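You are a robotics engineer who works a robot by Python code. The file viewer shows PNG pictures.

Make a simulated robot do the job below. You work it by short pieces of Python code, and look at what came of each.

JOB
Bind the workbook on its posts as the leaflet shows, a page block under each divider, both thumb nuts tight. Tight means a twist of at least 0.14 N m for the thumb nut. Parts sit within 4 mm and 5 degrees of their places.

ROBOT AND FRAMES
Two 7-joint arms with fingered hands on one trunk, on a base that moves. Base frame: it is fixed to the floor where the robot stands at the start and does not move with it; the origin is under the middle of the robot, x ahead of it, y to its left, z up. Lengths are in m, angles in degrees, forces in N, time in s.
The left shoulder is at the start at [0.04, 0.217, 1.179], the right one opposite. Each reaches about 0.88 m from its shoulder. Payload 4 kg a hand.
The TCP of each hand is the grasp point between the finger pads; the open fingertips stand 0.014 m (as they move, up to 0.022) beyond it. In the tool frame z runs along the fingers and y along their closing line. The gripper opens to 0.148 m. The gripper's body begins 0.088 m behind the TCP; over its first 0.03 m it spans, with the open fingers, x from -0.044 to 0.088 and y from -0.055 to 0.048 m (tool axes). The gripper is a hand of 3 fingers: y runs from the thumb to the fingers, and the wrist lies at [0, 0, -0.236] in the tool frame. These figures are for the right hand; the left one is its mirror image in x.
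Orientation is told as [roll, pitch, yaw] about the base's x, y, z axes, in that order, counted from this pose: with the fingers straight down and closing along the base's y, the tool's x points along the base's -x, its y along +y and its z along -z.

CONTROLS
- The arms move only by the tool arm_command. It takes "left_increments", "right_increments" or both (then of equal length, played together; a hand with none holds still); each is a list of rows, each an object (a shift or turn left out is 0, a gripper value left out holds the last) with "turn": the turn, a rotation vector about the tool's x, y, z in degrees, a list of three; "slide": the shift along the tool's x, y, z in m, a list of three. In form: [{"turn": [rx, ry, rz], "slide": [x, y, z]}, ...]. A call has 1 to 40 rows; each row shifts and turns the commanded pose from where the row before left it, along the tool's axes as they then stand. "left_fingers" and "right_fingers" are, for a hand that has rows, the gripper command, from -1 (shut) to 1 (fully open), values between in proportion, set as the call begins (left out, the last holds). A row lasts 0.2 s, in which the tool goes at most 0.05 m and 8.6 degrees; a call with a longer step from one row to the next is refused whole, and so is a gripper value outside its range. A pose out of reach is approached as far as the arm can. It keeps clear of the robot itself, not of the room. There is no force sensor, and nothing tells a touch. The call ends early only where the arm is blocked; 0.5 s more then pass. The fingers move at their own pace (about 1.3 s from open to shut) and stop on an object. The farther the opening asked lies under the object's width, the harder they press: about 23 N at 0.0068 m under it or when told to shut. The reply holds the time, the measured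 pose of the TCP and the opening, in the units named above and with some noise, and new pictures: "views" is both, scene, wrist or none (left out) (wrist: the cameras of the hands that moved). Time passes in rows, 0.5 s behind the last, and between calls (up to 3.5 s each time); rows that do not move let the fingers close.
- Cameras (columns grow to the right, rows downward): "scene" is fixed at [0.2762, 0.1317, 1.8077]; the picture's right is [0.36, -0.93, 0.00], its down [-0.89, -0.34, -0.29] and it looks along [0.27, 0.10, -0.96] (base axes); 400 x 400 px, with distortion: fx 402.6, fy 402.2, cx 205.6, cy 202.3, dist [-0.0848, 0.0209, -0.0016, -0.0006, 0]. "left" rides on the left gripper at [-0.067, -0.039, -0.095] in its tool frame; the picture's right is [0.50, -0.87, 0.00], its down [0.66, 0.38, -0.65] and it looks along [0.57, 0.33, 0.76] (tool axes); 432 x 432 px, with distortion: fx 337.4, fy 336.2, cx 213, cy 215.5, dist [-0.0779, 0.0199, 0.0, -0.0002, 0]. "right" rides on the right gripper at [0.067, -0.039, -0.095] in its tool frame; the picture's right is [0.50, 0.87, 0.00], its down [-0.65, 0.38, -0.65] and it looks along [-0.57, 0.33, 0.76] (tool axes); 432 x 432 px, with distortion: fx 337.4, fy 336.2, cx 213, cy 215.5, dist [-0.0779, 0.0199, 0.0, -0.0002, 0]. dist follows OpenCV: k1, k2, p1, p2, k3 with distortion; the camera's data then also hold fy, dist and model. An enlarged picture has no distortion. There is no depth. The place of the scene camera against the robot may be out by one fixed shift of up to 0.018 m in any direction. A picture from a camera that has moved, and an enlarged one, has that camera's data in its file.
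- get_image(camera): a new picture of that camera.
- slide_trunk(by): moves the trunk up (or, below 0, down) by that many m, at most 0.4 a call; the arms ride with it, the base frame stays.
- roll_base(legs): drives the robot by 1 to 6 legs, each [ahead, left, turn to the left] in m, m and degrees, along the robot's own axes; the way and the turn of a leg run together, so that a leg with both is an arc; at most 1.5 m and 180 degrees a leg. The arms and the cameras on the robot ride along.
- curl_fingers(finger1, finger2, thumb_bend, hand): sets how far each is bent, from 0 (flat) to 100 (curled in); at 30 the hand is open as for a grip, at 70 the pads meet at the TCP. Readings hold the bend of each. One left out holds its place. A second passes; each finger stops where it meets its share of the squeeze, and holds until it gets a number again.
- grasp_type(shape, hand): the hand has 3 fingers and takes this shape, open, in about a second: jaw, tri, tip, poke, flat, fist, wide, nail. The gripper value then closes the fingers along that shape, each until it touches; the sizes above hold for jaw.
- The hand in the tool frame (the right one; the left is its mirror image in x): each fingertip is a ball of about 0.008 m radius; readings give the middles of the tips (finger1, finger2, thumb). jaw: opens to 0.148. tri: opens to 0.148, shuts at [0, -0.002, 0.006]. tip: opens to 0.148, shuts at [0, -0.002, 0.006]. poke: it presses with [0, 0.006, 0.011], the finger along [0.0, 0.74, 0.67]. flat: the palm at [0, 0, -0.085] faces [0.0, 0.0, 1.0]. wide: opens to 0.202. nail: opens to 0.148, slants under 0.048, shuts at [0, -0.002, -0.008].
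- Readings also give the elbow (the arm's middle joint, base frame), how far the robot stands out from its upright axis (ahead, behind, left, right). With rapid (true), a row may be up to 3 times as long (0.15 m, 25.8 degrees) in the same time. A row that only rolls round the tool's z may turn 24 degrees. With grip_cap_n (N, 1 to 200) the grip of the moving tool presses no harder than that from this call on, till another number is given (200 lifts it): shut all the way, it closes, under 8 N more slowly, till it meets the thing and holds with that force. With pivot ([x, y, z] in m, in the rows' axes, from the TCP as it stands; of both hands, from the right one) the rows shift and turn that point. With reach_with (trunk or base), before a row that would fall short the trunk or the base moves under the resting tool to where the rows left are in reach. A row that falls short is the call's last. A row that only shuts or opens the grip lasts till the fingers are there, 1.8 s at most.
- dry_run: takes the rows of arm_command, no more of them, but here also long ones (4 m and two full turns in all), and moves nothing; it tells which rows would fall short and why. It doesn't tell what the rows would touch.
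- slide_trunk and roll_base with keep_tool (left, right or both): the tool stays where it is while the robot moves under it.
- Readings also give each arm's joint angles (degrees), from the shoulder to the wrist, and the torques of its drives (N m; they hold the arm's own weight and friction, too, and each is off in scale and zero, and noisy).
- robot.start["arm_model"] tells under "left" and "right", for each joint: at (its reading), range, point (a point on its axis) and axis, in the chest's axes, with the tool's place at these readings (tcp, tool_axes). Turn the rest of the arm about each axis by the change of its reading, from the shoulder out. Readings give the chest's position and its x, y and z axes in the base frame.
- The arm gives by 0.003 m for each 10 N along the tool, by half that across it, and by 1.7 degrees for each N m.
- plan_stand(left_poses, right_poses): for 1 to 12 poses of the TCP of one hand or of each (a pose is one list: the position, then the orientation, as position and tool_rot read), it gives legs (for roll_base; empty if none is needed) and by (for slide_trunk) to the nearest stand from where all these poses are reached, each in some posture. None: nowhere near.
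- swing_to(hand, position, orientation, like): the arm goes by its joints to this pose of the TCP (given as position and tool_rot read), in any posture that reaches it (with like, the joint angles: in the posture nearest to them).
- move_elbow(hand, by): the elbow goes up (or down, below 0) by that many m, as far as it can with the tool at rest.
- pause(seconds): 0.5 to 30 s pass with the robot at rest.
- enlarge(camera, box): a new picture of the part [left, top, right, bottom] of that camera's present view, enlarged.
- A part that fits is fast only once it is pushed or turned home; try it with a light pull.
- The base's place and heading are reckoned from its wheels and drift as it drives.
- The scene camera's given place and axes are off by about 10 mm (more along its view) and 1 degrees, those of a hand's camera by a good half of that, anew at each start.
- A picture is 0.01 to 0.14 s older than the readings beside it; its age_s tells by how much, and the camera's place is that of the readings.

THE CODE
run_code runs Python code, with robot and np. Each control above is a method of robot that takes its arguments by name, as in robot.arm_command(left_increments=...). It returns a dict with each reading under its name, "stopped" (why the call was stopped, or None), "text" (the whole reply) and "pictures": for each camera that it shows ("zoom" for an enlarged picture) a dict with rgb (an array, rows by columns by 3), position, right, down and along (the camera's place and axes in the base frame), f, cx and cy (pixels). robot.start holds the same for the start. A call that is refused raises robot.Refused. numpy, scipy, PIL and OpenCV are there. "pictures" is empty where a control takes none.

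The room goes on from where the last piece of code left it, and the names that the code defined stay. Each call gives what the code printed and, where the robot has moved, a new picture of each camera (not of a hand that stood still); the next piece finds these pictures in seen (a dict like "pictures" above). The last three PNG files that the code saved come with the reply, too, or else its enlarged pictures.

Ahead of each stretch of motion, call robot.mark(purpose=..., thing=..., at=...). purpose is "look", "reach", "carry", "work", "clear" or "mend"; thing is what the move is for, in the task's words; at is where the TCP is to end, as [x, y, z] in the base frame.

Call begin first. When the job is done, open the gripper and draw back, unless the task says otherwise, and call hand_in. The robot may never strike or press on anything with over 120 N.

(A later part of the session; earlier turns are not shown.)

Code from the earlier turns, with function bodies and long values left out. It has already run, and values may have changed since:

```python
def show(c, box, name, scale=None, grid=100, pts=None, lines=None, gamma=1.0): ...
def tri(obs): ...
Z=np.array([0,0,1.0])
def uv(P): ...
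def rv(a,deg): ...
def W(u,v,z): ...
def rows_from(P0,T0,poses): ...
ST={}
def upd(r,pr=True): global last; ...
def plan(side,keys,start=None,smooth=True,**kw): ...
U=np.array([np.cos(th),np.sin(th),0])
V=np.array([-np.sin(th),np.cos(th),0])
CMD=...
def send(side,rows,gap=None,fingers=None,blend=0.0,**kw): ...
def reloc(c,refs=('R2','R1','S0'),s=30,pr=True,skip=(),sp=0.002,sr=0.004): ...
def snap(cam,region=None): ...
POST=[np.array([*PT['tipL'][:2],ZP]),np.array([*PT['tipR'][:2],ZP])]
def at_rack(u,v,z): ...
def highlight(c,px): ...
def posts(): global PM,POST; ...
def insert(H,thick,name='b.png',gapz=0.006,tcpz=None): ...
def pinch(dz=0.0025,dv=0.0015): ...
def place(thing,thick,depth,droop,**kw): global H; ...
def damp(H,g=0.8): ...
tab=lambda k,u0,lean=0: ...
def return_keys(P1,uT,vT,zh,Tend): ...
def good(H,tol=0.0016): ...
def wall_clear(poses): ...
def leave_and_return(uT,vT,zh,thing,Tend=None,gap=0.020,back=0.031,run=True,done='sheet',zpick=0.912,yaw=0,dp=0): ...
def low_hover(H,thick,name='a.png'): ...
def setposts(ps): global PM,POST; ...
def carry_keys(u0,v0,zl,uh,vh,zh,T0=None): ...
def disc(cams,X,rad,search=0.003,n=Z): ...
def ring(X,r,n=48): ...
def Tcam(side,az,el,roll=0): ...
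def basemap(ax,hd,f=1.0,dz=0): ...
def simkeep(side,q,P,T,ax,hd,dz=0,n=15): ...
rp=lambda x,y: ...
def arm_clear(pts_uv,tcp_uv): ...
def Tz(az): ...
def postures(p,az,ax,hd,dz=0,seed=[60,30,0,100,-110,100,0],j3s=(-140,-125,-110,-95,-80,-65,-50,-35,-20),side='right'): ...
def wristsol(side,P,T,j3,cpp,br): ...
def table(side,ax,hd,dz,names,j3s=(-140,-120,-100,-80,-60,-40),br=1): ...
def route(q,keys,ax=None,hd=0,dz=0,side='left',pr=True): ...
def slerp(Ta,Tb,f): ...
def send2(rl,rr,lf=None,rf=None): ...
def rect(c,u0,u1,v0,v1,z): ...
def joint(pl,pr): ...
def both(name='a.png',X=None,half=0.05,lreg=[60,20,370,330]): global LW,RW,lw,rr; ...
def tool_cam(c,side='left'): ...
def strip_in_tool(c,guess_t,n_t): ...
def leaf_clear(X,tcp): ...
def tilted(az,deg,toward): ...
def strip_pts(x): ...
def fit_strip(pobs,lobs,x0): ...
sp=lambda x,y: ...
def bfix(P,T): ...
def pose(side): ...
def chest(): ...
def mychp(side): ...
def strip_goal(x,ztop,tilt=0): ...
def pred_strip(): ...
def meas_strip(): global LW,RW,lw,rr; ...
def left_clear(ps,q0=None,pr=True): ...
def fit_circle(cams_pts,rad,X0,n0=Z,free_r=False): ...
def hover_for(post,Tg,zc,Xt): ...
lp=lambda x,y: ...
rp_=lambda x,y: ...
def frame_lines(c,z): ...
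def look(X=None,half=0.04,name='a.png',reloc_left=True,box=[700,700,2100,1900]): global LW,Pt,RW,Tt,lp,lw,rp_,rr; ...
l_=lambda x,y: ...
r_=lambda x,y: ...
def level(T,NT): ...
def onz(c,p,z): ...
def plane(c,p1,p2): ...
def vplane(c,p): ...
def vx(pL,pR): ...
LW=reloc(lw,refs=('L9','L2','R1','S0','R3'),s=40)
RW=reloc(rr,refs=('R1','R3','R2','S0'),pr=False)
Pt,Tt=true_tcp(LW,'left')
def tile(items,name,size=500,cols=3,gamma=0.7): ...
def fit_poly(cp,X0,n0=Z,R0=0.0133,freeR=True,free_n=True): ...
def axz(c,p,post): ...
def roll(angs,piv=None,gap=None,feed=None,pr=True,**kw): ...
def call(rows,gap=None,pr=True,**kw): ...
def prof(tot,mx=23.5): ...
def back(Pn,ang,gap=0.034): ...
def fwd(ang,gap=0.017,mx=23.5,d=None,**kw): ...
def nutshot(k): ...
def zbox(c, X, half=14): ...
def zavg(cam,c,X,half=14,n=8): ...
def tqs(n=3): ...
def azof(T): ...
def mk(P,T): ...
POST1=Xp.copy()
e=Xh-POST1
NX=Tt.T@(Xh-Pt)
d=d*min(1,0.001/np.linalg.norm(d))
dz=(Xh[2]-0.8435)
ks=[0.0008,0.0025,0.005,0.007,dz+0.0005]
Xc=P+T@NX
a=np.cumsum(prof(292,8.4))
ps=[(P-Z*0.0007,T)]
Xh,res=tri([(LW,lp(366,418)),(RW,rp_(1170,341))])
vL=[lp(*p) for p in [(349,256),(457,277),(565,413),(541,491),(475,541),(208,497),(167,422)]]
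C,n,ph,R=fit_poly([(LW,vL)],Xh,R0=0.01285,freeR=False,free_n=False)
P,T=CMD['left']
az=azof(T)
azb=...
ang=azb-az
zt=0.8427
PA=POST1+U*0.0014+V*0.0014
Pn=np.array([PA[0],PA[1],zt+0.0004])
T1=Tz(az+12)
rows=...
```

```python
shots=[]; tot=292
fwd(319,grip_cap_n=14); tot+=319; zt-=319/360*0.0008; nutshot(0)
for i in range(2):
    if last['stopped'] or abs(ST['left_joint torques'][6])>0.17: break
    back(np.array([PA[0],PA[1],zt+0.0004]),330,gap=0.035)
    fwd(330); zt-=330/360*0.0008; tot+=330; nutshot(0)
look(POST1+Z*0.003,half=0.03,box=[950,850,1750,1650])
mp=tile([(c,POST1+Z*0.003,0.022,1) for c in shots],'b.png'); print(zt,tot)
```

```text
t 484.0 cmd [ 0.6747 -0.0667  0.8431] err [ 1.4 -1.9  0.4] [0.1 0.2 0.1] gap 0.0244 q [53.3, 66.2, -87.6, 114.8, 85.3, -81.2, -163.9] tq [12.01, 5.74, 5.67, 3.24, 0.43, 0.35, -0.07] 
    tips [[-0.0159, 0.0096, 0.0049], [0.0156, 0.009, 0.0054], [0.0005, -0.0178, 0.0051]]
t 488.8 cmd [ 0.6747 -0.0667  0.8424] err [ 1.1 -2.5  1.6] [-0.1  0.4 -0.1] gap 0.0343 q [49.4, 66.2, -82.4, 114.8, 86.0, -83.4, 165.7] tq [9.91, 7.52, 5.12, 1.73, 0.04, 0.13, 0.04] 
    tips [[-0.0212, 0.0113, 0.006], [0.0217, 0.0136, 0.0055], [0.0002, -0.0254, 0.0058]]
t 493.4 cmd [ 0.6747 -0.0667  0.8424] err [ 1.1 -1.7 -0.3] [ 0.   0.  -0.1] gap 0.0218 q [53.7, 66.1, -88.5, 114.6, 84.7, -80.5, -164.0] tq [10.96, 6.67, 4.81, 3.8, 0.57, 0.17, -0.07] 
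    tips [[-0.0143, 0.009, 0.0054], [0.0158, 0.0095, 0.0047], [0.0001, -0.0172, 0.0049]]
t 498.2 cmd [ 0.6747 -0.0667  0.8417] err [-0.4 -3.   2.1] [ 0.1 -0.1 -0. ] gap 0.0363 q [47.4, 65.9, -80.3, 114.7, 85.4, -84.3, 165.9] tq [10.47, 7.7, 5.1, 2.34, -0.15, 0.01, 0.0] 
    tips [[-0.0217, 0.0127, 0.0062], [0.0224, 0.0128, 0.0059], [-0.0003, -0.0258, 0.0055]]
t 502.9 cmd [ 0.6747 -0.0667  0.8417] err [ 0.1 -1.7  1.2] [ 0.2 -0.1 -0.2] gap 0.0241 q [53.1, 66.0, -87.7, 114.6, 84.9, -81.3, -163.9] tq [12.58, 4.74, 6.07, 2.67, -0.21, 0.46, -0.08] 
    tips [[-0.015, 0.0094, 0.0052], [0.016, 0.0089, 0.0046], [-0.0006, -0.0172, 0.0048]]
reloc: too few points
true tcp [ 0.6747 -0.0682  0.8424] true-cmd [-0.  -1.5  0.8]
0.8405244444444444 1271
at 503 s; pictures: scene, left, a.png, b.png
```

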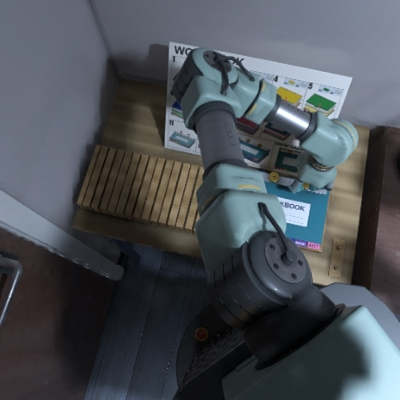

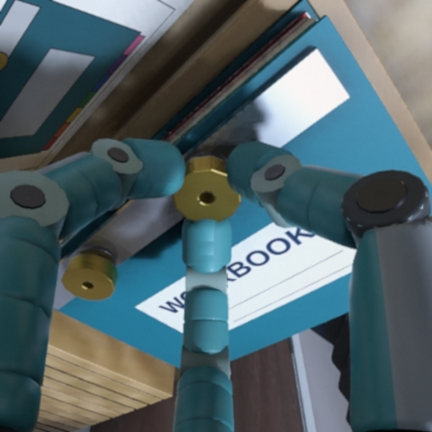

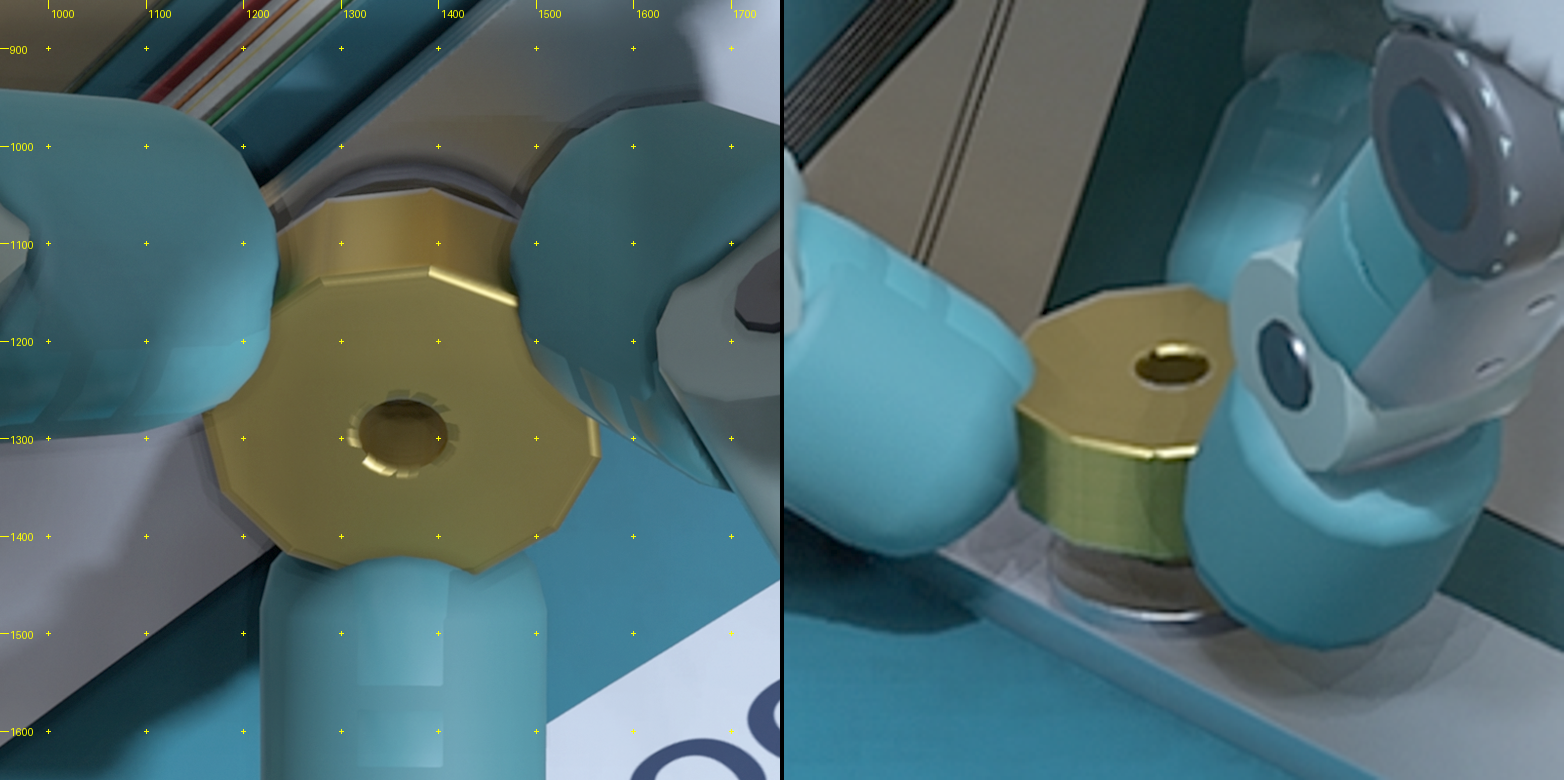

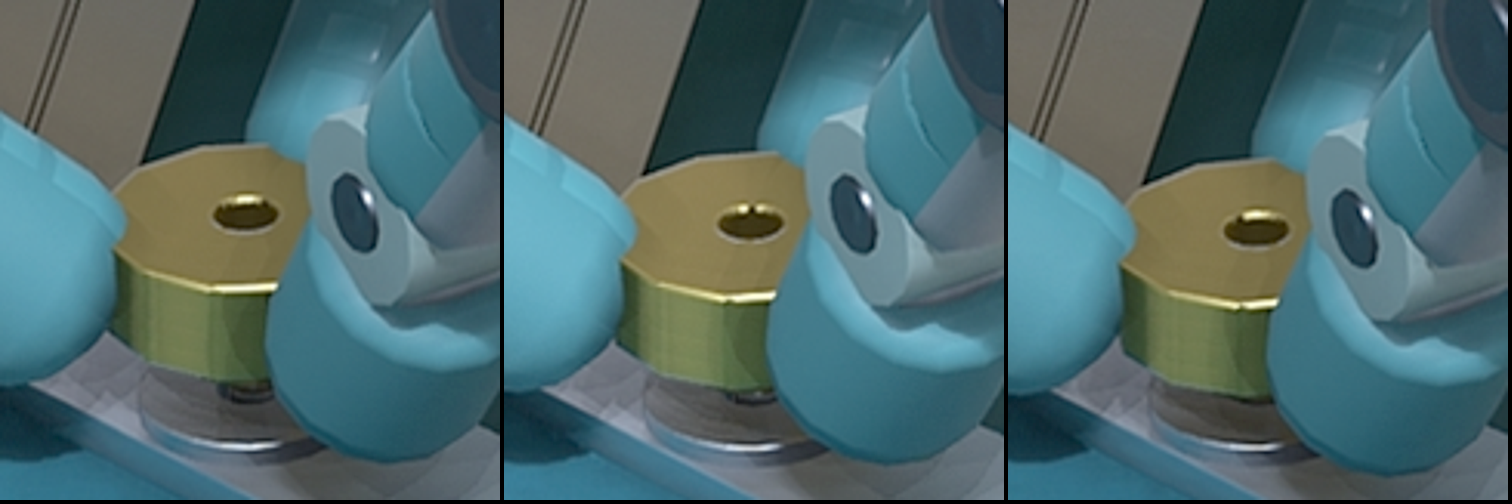

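```python
print(axz(RW,rp_(1173,365),POST1))
back(np.array([PA[0],PA[1],0.8407]),304,gap=0.035)
fwd(150,grip_cap_n=200); tot+=150
k=0
while abs(ST['left_joint torques'][6])<0.17 and ST['left_joint angles'][6]>-138 and not last['stopped']:
    call([{'turn':[0,0,a],'slide':[0,0,0]} for a in (8,10,7)]); tot+=25
print(tot)
look(POST1+Z*0.003,half=0.03,box=[950,850,1750,1650])
```

```text
(np.float64(0.8407042783558503), np.float64(0.00022084230273475546))
t 507.3 cmd [ 0.6747 -0.0667  0.8407] err [-0.7 -2.3  0.6] [ 0.2  0.3 -0.2] gap 0.0344 q [48.3, 65.7, -81.8, 114.2, 85.4, -83.3, 139.3] tq [9.49, 7.48, 4.92, 2.4, -0.11, 0.15, 0.04] 
    tips [[-0.0229, 0.013, 0.0066], [0.0207, 0.0139, 0.0057], [-0.0005, -0.025, 0.0057]]
t 510.3 cmd [ 0.6747 -0.0667  0.8407] err [ 0.9  1.3 -0.4] [ 0.3  0.2 -0.2] gap 0.0216 q [49.5, 65.8, -83.4, 114.1, 85.2, -82.7, -10.7] tq [13.11, 5.96, 6.66, 2.55, -0.39, 0.21, -0.08] 
    tips [[-0.0153, 0.0085, 0.0051], [0.016, 0.0085, 0.0051], [0.0007, -0.0175, 0.0047]]
t 511.3 cmd [ 0.6747 -0.0667  0.8407] err [0.6 1.9 0.4] [0.1 0.2 0.2] gap 0.0216 q [51.6, 66.2, -86.0, 114.3, 85.0, -81.3, -35.3] tq [12.67, 5.32, 7.17, 3.2, -0.47, 0.85, -0.25] 
    tips [[-0.0127, 0.0101, 0.005], [0.0173, 0.0068, 0.005], [0.0007, -0.0175, 0.0047]]
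1446
reloc: too few points
true tcp [ 0.6754 -0.0656  0.8404] true-cmd [ 0.7  1.1 -0.3]
at 511 s; pictures: scene, left, a.png
```

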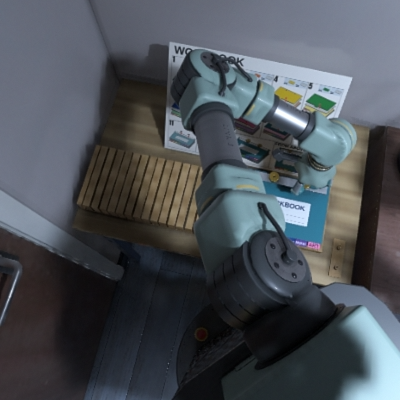

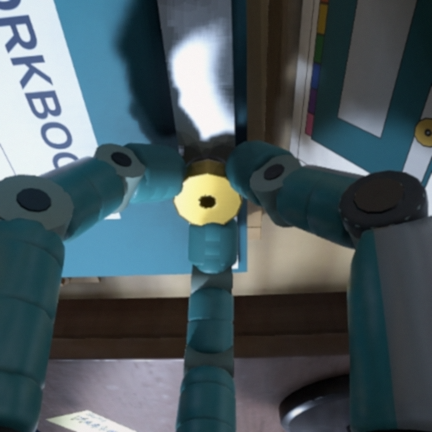

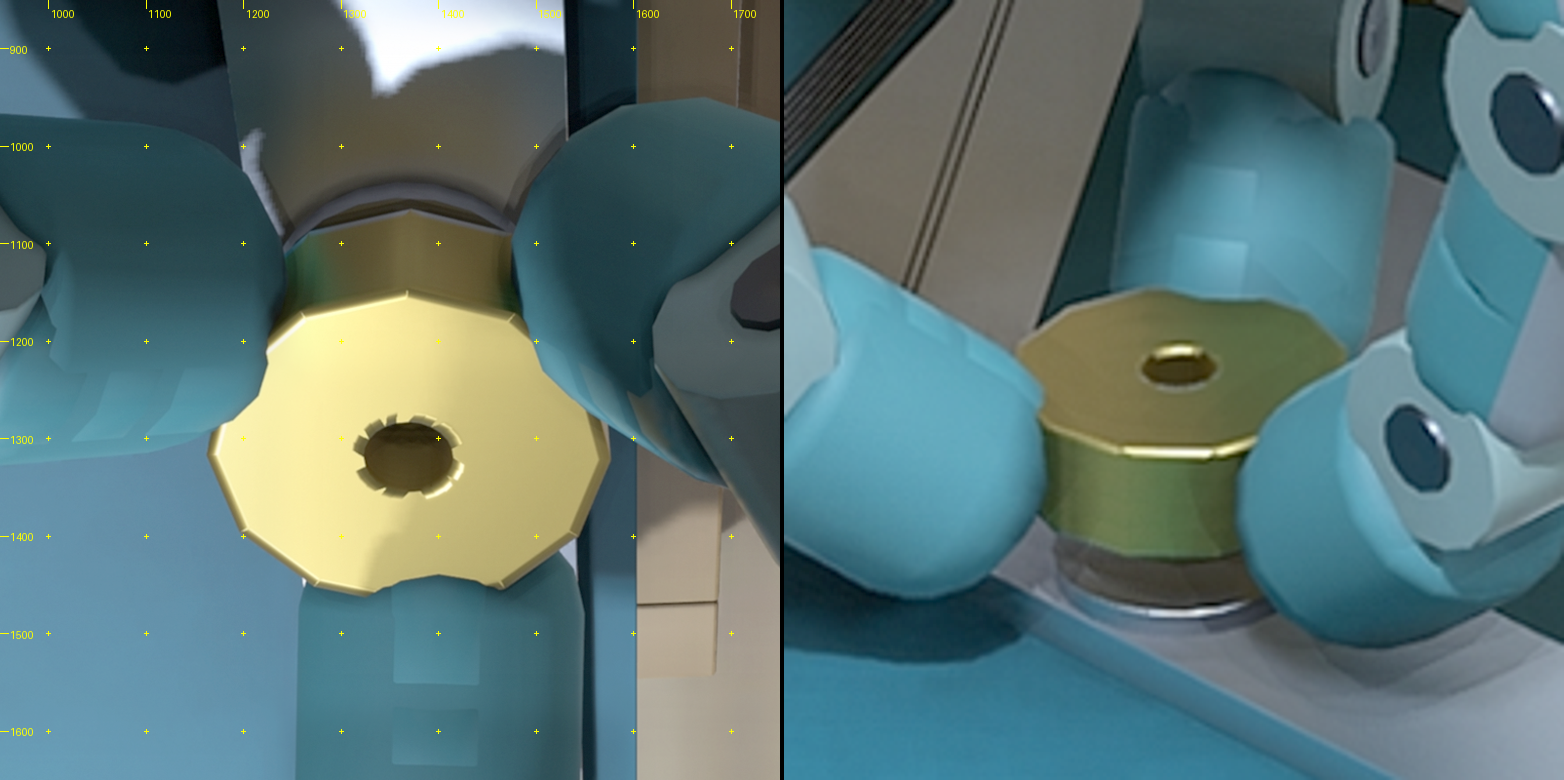

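```python
print(axz(RW,rp_(1180,365),POST1))
call([{'turn':[0,0,a],'slide':[0,0,0]} for a in (4,4,2.5)])
look(POST1+Z*0.003,half=0.03,box=[950,850,1750,1650])
o=tqs(1)
```

```text
(np.float64(0.8405590231125646), np.float64(0.0007124804915560809))
t 512.5 cmd [ 0.6747 -0.0667  0.8407] err [ 0.6 -1.8 -0.3] [0.  0.  0.2] gap 0.0213 q [51.7, 66.1, -86.0, 114.3, 84.9, -81.2, -45.9] tq [11.39, 6.66, 5.6, 3.84, 0.2, 0.47, -0.17] 
    tips [[-0.0151, 0.0106, 0.0059], [0.015, 0.0069, 0.0043], [0.0007, -0.0175, 0.0047]]
reloc: too few points
true tcp [ 0.6754 -0.0687  0.8402] true-cmd [ 0.7 -2.  -0.5]
j7 tq [-0.05] mean [ 10.73   6.09   5.72   3.83   0.38   0.31  -0.05 -45.8 ]
at 513 s; pictures: scene, left, a.png
```

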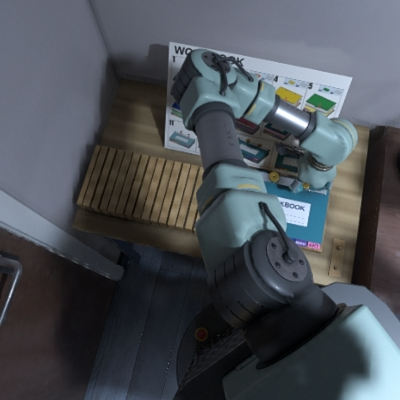

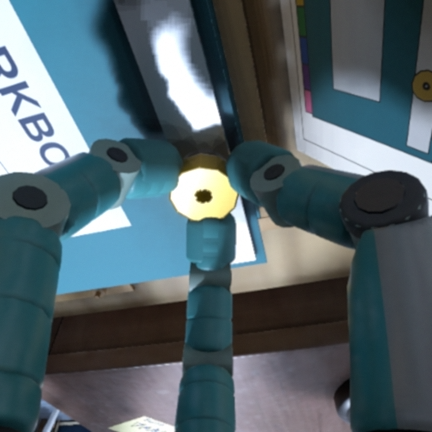

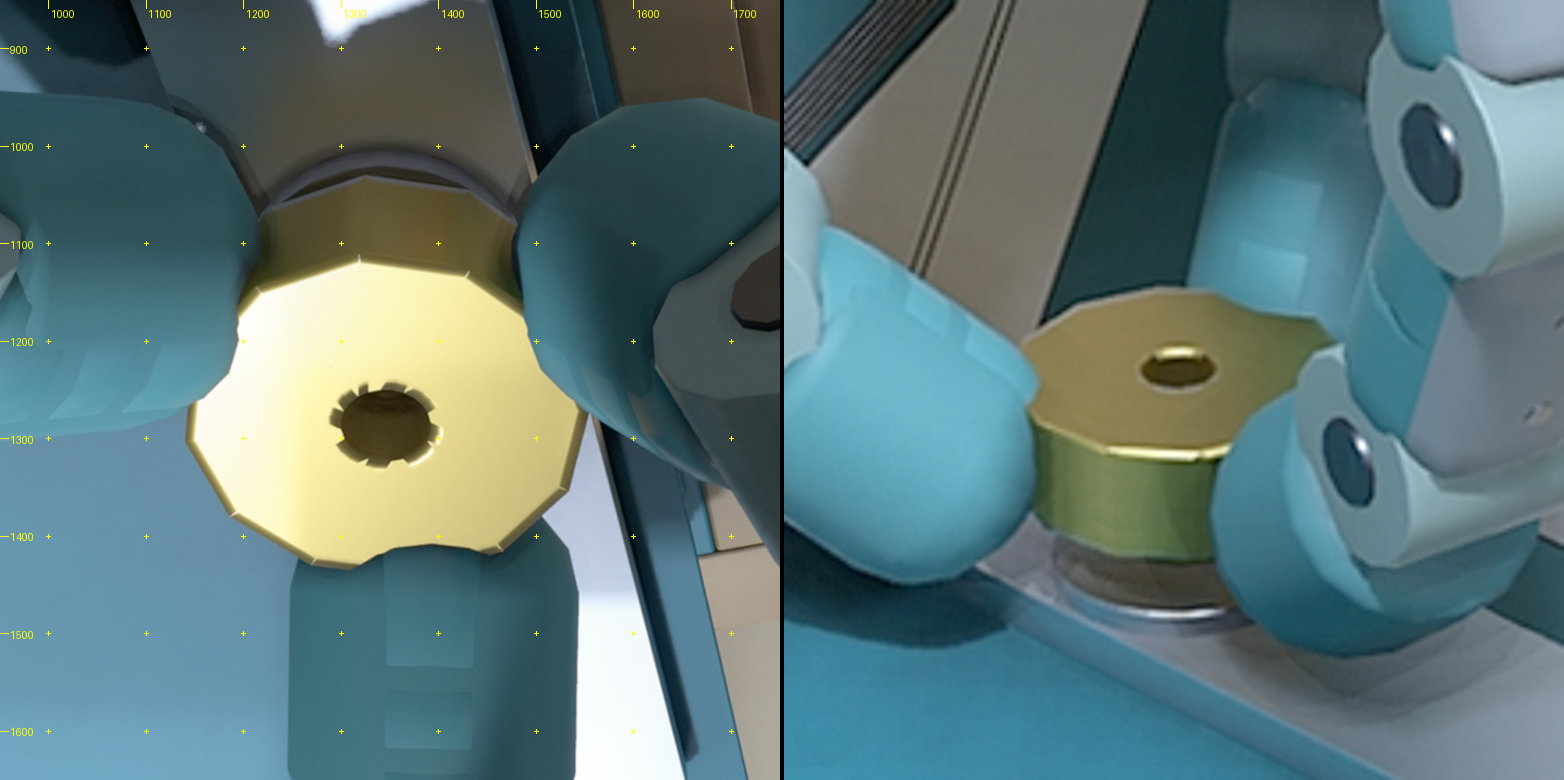

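```python
call([{'turn':[0,0,a],'slide':[0,0,0]} for a in (5,6,4)])
look(POST1+Z*0.003,half=0.03,box=[950,850,1750,1650])
o=tqs(1)
```

```text
t 514.1 cmd [ 0.6747 -0.0667  0.8407] err [ 0.2 -1.6  1. ] [-0.   0.1  0.5] gap 0.0213 q [51.8, 66.1, -86.2, 114.6, 84.9, -81.4, -60.2] tq [11.06, 7.24, 4.98, 3.23, 0.1, -0.33, -0.34] 
    tips [[-0.0151, 0.0106, 0.0059], [0.0151, 0.0063, 0.0052], [0.0007, -0.0175, 0.0047]]
reloc: too few points
true tcp [ 0.6753 -0.0688  0.8418] true-cmd [ 0.5 -2.1  1.1]
j7 tq [-0.27] mean [ 10.5    7.66   4.93   3.27   0.1   -0.37  -0.27 -60.2 ]
at 515 s; pictures: scene, left, a.png
```

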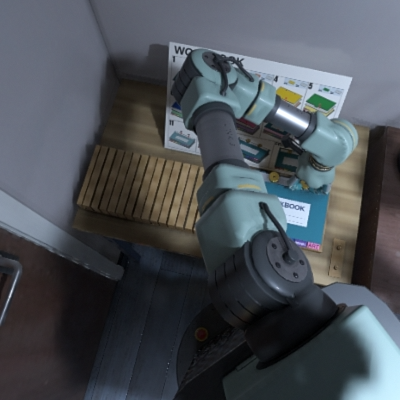

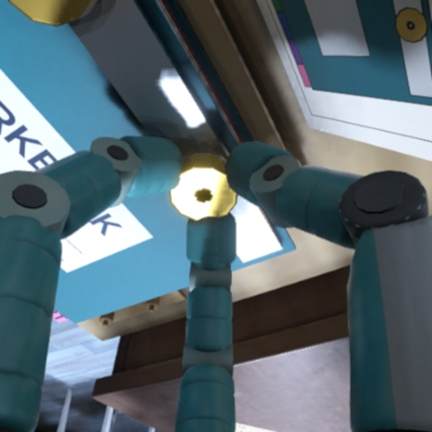

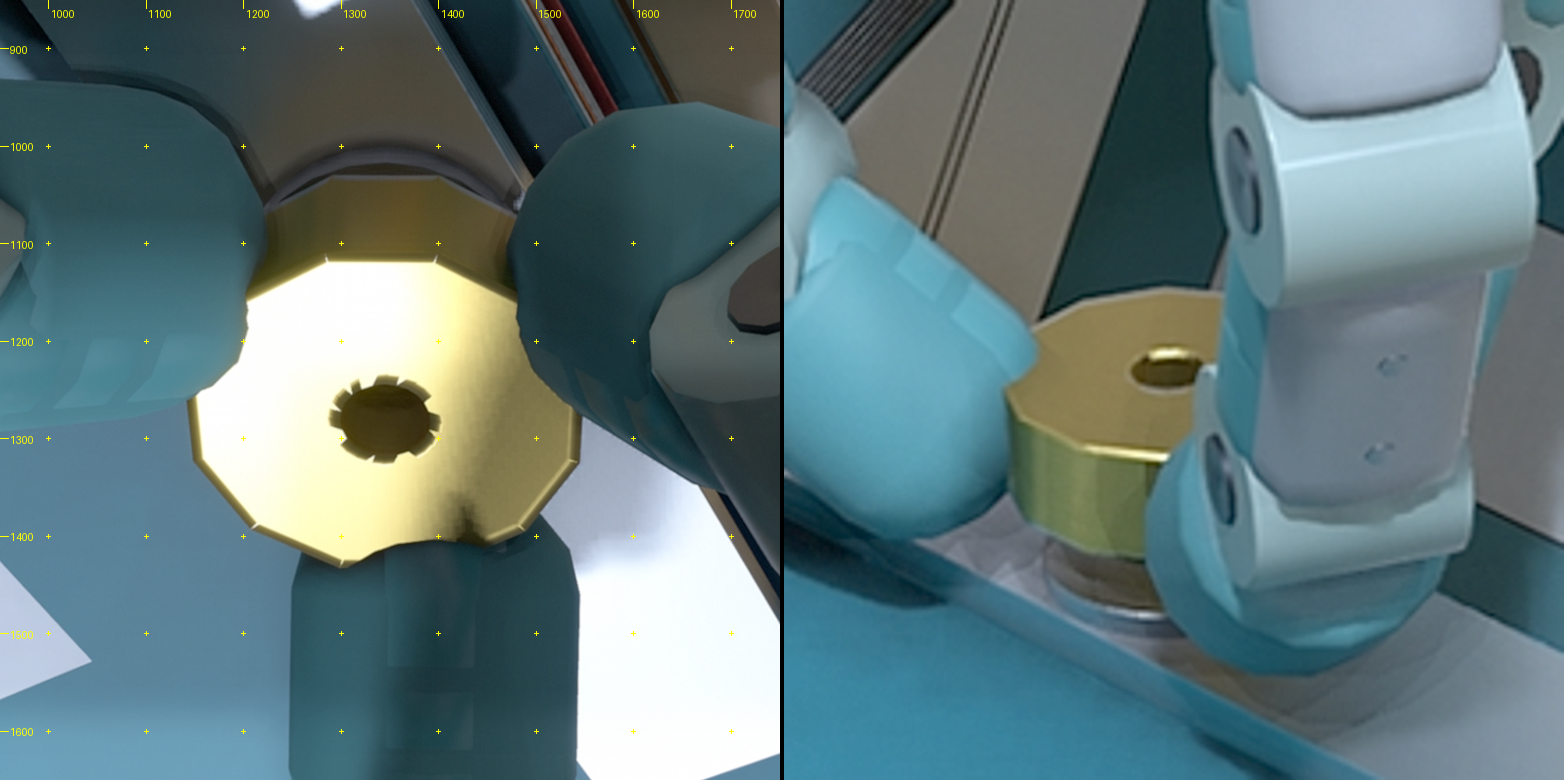

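```python
def phase(pts,X):
    return fit_poly([(LW,[lp(*p) for p in pts])],X,R0=0.01285,freeR=False,free_n=False)[2]
phase([(326,257),(436,257),(578,461),(523,530),(341,567),(253,528),(193,459)],POST1+Z*0.0045)
call([{'turn':[0,0,a],'slide':[0,0,0]} for a in (4,5,3)])
look(POST1+Z*0.003,half=0.03,box=[950,850,1750,1650])
```

```text
C [ 0.6745 -0.0673  0.8402] n [0. 0. 1.] phase 16.2 R 12.85 rms 0.07
t 515.8 cmd [ 0.6747 -0.0667  0.8407] err [-1.5  0.6  1.3] [-0.1  0.   0.3] gap 0.0204 q [51.8, 66.3, -86.3, 114.9, 84.7, -81.3, -72.2] tq [12.61, 6.83, 7.01, 2.52, -0.74, 0.16, -0.19] 
    tips [[-0.0154, 0.0077, 0.0052], [-0.0026, 0.0153, -0.0009], [-0.0003, -0.0176, 0.0055]]
reloc: too few points
true tcp [ 0.673  -0.0665  0.8424] true-cmd [-1.7  0.3  1.7]
at 516 s; pictures: scene, left, a.png
```

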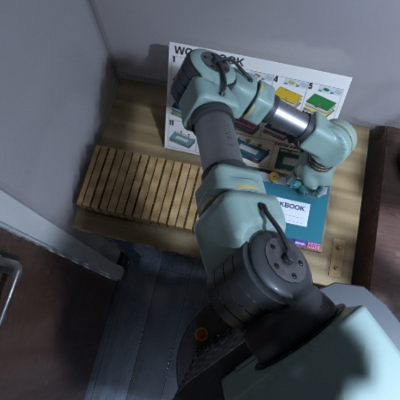

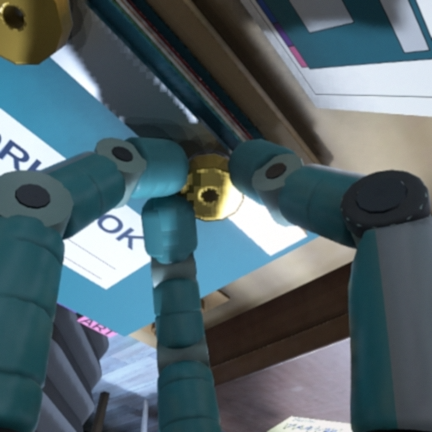

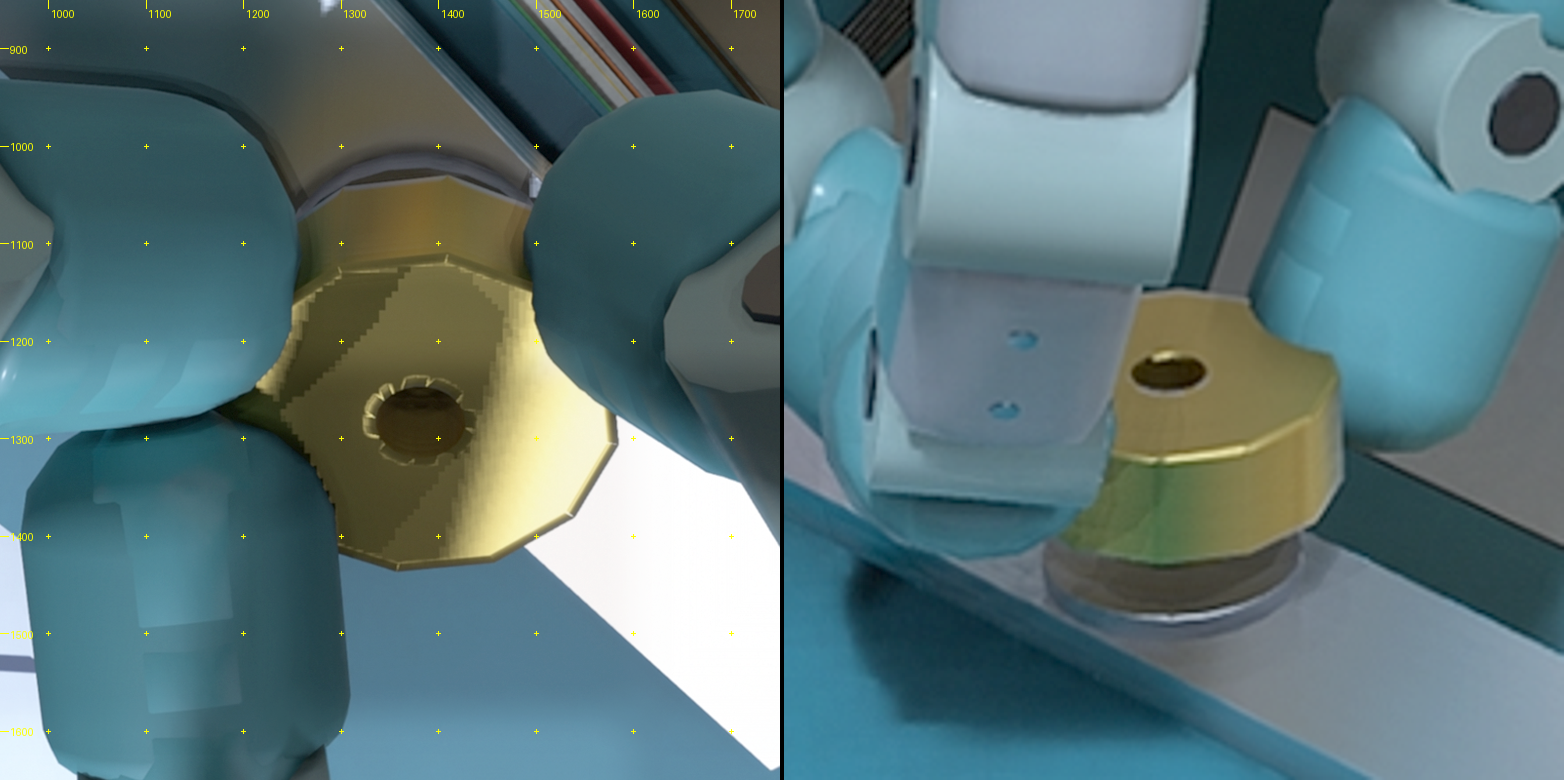

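```python
ph_before=phase([(340,269),(446,257),(617,443),(573,516),(494,561),(398,568)],POST1+Z*0.0045)
P,T=CMD['left']; az=azof(T)%360; print(az)
robot.mark(purpose='clear',thing='thumb nut',at=(P+Z*0.03).tolist())
call([{'turn':[0,0,0],'slide':[0,0,0]}]*2,gap=0.05)
look(POST1+Z*0.003,half=0.03,box=[950,850,1750,1650])
```

```text
C [ 0.6735 -0.0674  0.8392] n [0. 0. 1.] phase 11.6 R 12.85 rms 0.05
168.53681167818613
t 517.3 cmd [ 0.6747 -0.0667  0.8407] err [-0.1 -3.   1. ] [-0.3  0.1 -0. ] gap 0.0519 q [52.0, 66.2, -86.2, 114.6, 85.1, -81.2, -72.9] tq [10.1, 6.61, 4.82, 2.1, -0.07, 0.03, -0.04] 
    tips [[-0.0291, 0.0173, 0.0063], [0.0294, 0.0167, 0.0069], [0.0001, -0.0331, 0.0056]]
reloc: too few points
true tcp [ 0.6748 -0.0701  0.8424] true-cmd [ 0.1 -3.4  1.7]
at 517 s; pictures: scene, left, a.png
```

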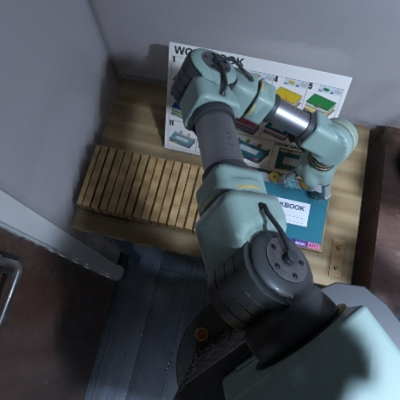

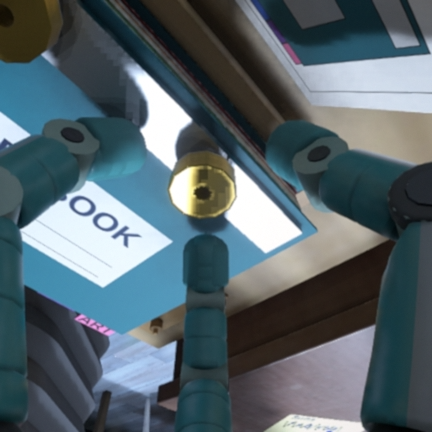

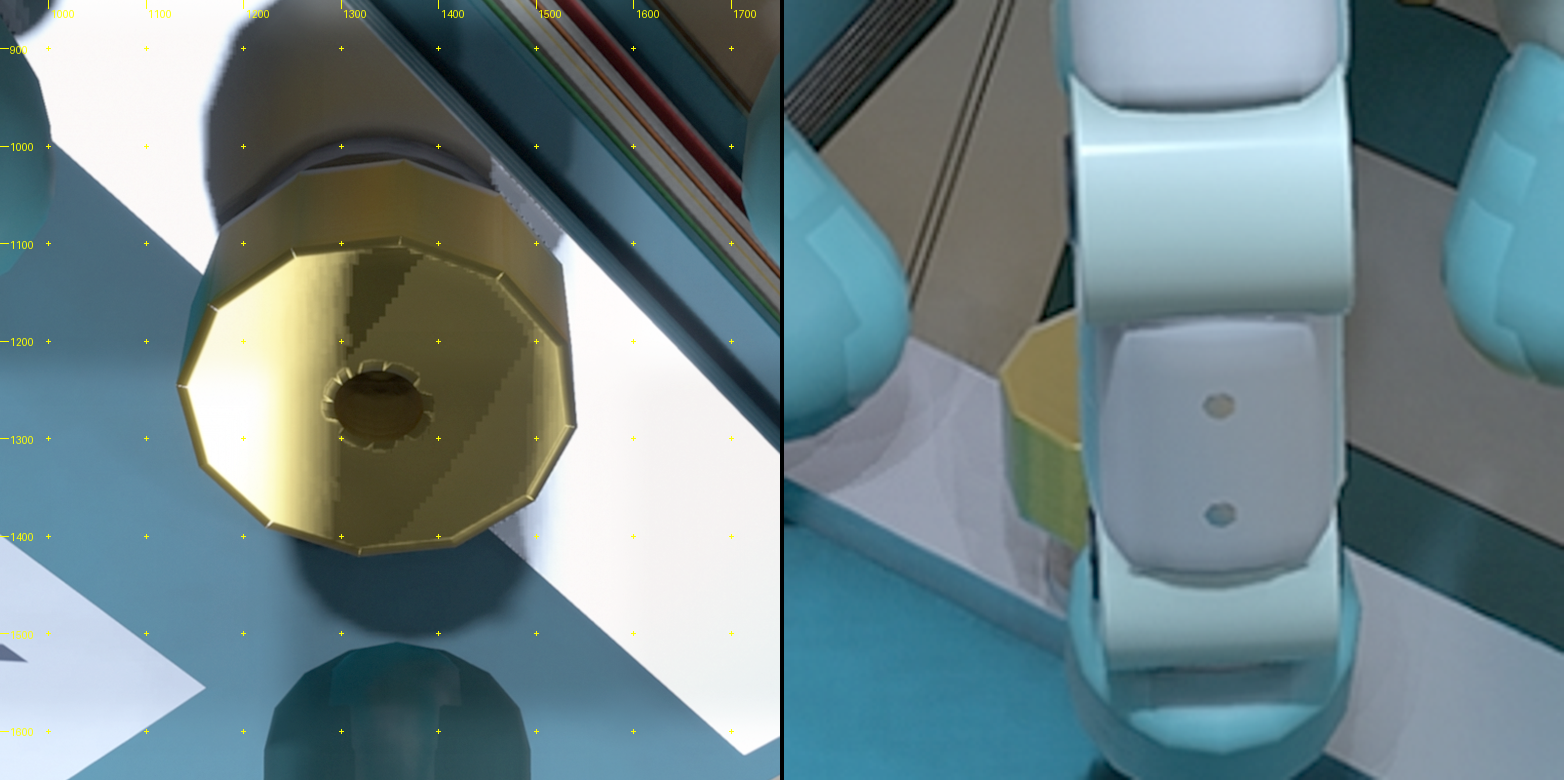

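```python
ph_after=phase([(293,252),(400,240),(502,274),(576,426),(534,500),(360,554),(268,525),(199,465),(178,385),(213,307)],POST1+Z*0.0045)
P,T=CMD['left']
Pe=W(0.565,0.04,0.965); Te=Tz(az+55)
keys=[(P+Z*0.03-U*0.002,Tz(az+5)),(W(0.635,-0.035,0.92),Tz(az+28)),(Pe,Te)]
rows,ps=plan('left',keys,start=(P,T),vmax=0.035,wmax=8,ramp=2.5)
o=left_clear(ps); print(len(rows)); print(np.round([x[0] for x in o[::2]])); print(np.round([x[1] for x in o[::2]],3))
print(robot.dry_run(left_increments=rows)['text'][:500])
```

```text
C [ 0.674  -0.0683  0.839 ] n [0. 0. 1.] phase 11.4 R 12.85 rms 0.07
  leaf 0.081 cam-leaf 0.059 lamp 0.189 right hand 0.233 wall 0.163 j4 115.0 151.0 end q [ 57.  92. -88. 151.  89. -89.  -5.]
10
[[ 53.  67. -86. 115.  86. -82. -72.]
 [ 57.  70. -85. 122.  91. -88. -57.]
 [ 58.  76. -86. 132.  92. -90. -37.]
 [ 58.  83. -86. 141.  92. -91. -19.]
 [ 57.  91. -88. 150.  89. -89.  -6.]]
[[0.672 0.19  1.194]
 [0.672 0.202 1.215]
 [0.661 0.229 1.235]
 [0.642 0.263 1.258]
 [0.615 0.298 1.284]]
left hand would fall short: row 8, 9, 10 (row 8: joint 4 at its end (1 is at the shoulder); short by 0.018 m and 4.0 degrees; the last pose is in reach with the trunk moved by -0.3 m; with reach_with the robot looks for a place from which the rows are in reach)
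left fingertips at the last pose, as now bent (base frame): [[0.519, 0.114, 0.96], [0.565, 0.077, 0.96], [0.573, 0.134, 0.96]]
at 517 s; pictures: scene
```

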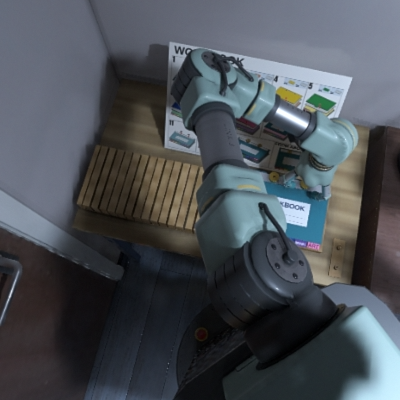

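```python
P,T=CMD['left']
Pe=W(0.635,-0.075,0.96); Te=Tz(az+45)
keys=[(P+Z*0.04-U*0.002,Tz(az+6)),(Pe,Te)]
rows,ps=plan('left',keys,start=(P,T),vmax=0.03,wmax=8,ramp=2.2)
o=left_clear(ps); print(np.array([uv(p) for p,_ in ps]).round(3)); print(np.round([x[1] for x in o[::2]],3))
dr=robot.dry_run(left_increments=rows)['text']; print(dr[:300])
if 'fall short' not in dr:
    k=next(i for i,(p,_) in enumerate(ps) if p[2]>0.866)+1
    robot.mark(purpose='clear',thing='workbook',at=Pe.tolist())
    send('left',rows[:k]); send('left',rows[k:],fingers=1)
    lw=snap('left'); LW=reloc(lw,refs=('L9','L2','R1','S0','R3'),s=40); rr=snap('right'); RW=reloc(rr,refs=('R1','R3','R2','S0'),pr=False)
    show(RW,[1000,650,2400,2100],None,scale=0.9,grid=0,gamma=0.7).rotate(180).save('b.png')
    mp=tile([(RW,POST[0]+Z*0.0,0.022,1),(RW,POST1+Z*0.0,0.022,1),(RW,W(0.533,-0.135,0.79),0.04,1),(LW,POST[0]+Z*0.0,0.022,0),(LW,POST1+Z*0.0,0.022,0),(RW,W(0.685,-0.135,0.79),0.04,1)],'a.png')
```

```text
leaf 0.081 cam-leaf 0.059 lamp 0.170 right hand 0.205 wall 0.162 j4 115.0 133.0 end q [ 67.  71. -86. 133. 103. -99. -11.]
[[ 0.675 -0.067  0.847]
 [ 0.674 -0.067  0.866]
 [ 0.671 -0.067  0.891]
 [ 0.667 -0.067  0.914]
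 [ 0.661 -0.069  0.933]
 [ 0.654 -0.07   0.948]
 [ 0.645 -0.073  0.957]
 [ 0.638 -0.074  0.96 ]
 [ 0.635 -0.075  0.96 ]]
[[0.672 0.19  1.194]
 [0.674 0.198 1.215]
 [0.675 0.203 1.232]
 [0.678 0.201 1.241]
 [0.68  0.197 1.241]]
every row is in reach
left fingertips at the last pose, as now bent (base frame): [[0.605, 0.014, 0.955], [0.643, -0.029, 0.955], [0.662, 0.025, 0.955]]
t 518.5 n 3 left uvz [ 0.6704 -0.0682  0.8924] err mm [-0.9 -1.4  0.9] deg [-0.2   0.01 -0.07] gap 0.0516 trunk 0.036
   q [57.2, 69.5, -85.0, 121.2, 91.8, -88.1, -59.6] elb [0.667 0.203 1.218] tq [10.51, 6.12, 5.21, 1.82, 0.0, -0.12, 0.01]
   tips [[-0.0291, 0.0173, 0.0063], [0.0294, 0.0167, 0.0069], [0.0001, -0.0331, 0.0056]] [56.0, 56.0, 56.0]
t 520.1 n 6 left uvz [ 0.6351 -0.0766  0.9623] err mm [ 0.1 -1.6  2.3] deg [-0.08 -0.06  0.26] gap 0.1477 trunk 0.036
   q [66.8, 70.4, -85.3, 133.2, 102.7, -99.5, -9.9] elb [0.673 0.202 1.244] tq [10.41, 3.74, 4.88, 1.94, 0.06, -0.02, 0.05]
   tips [[-0.071, 0.0408, 0.0064], [0.0709, 0.0408, 0.0062], [-0.0005, -0.0819, 0.0058]] [29.0, 30.0, 30.0]
reloc: too few points
at 520 s; pictures: scene, left, b.png, a.png
```

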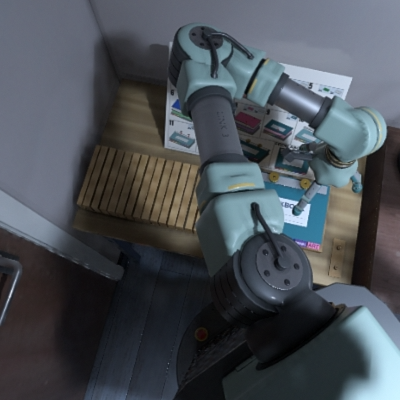

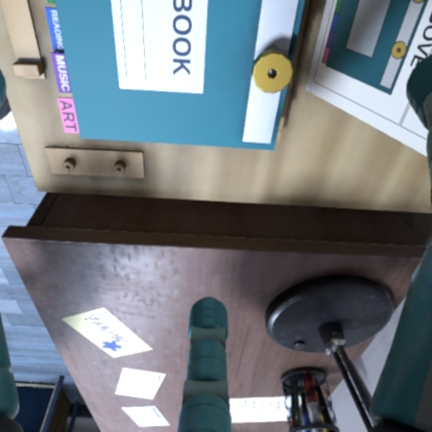

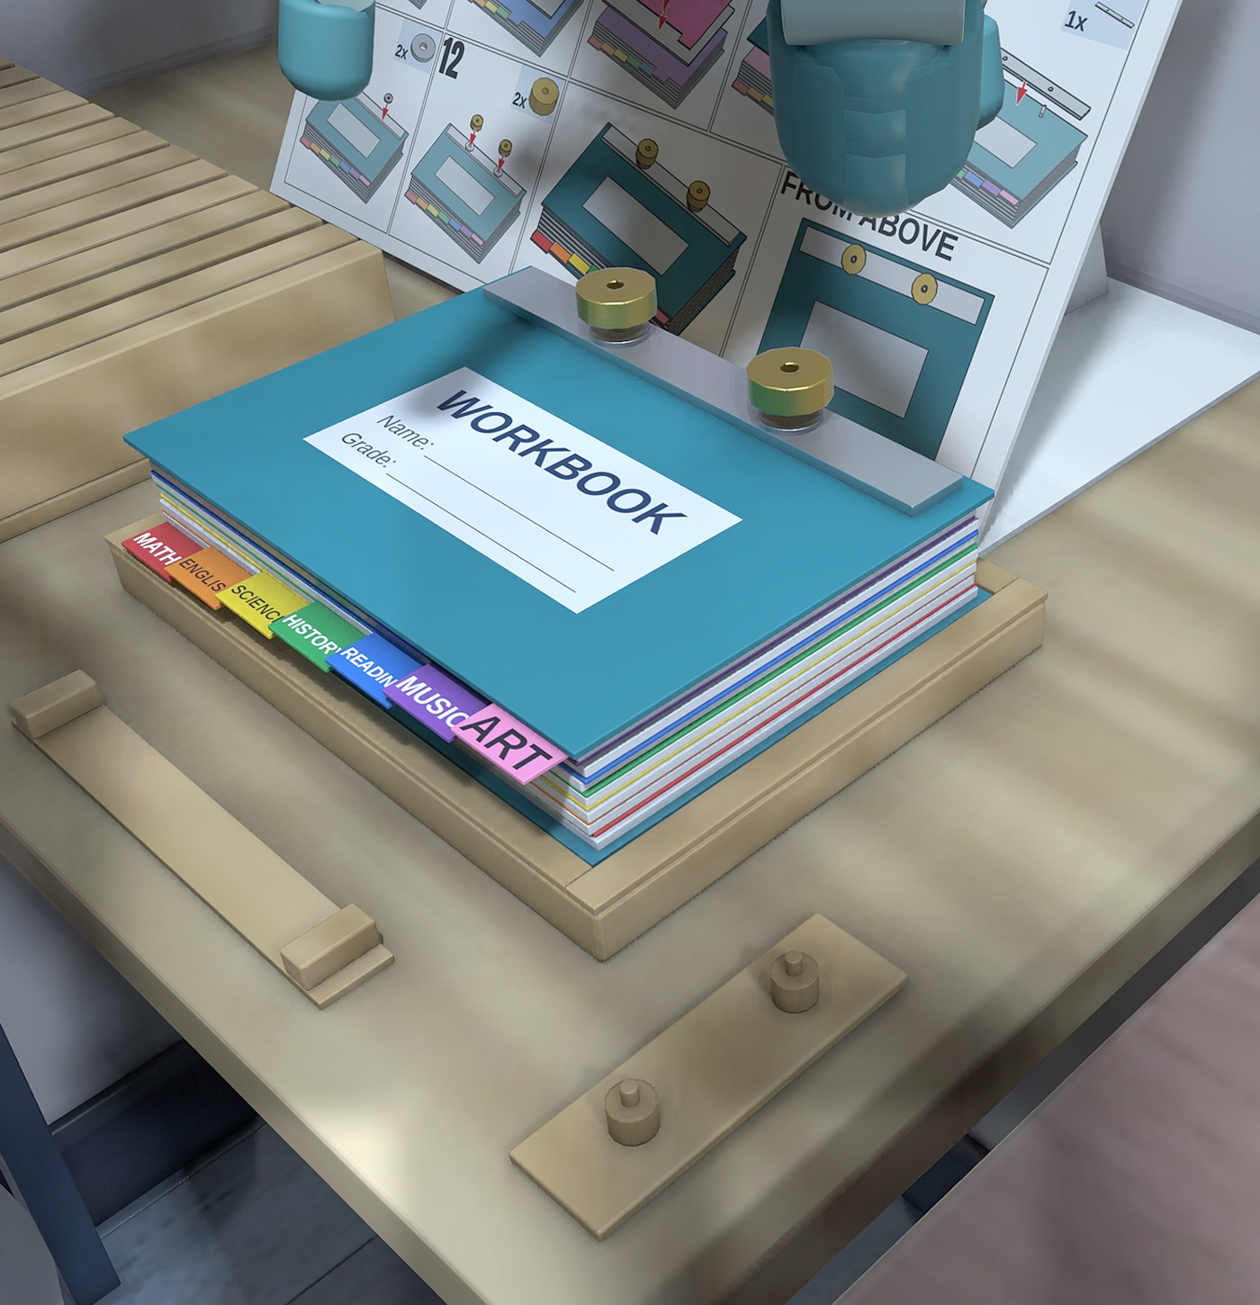

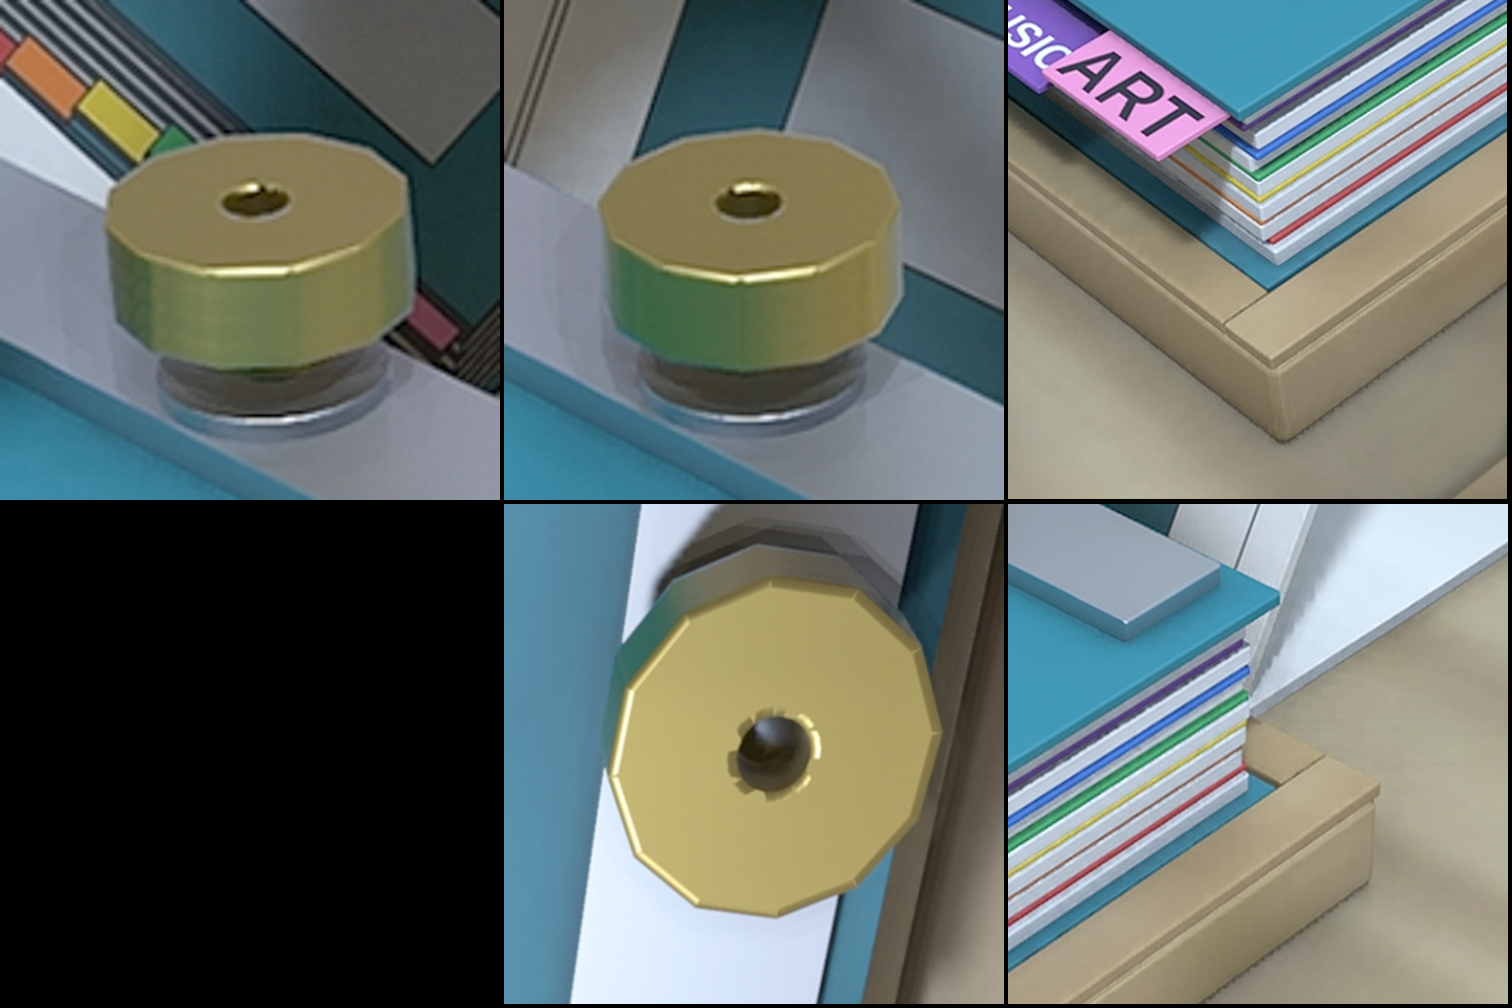

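Request:
hand_in()

```text
Handed in.
```

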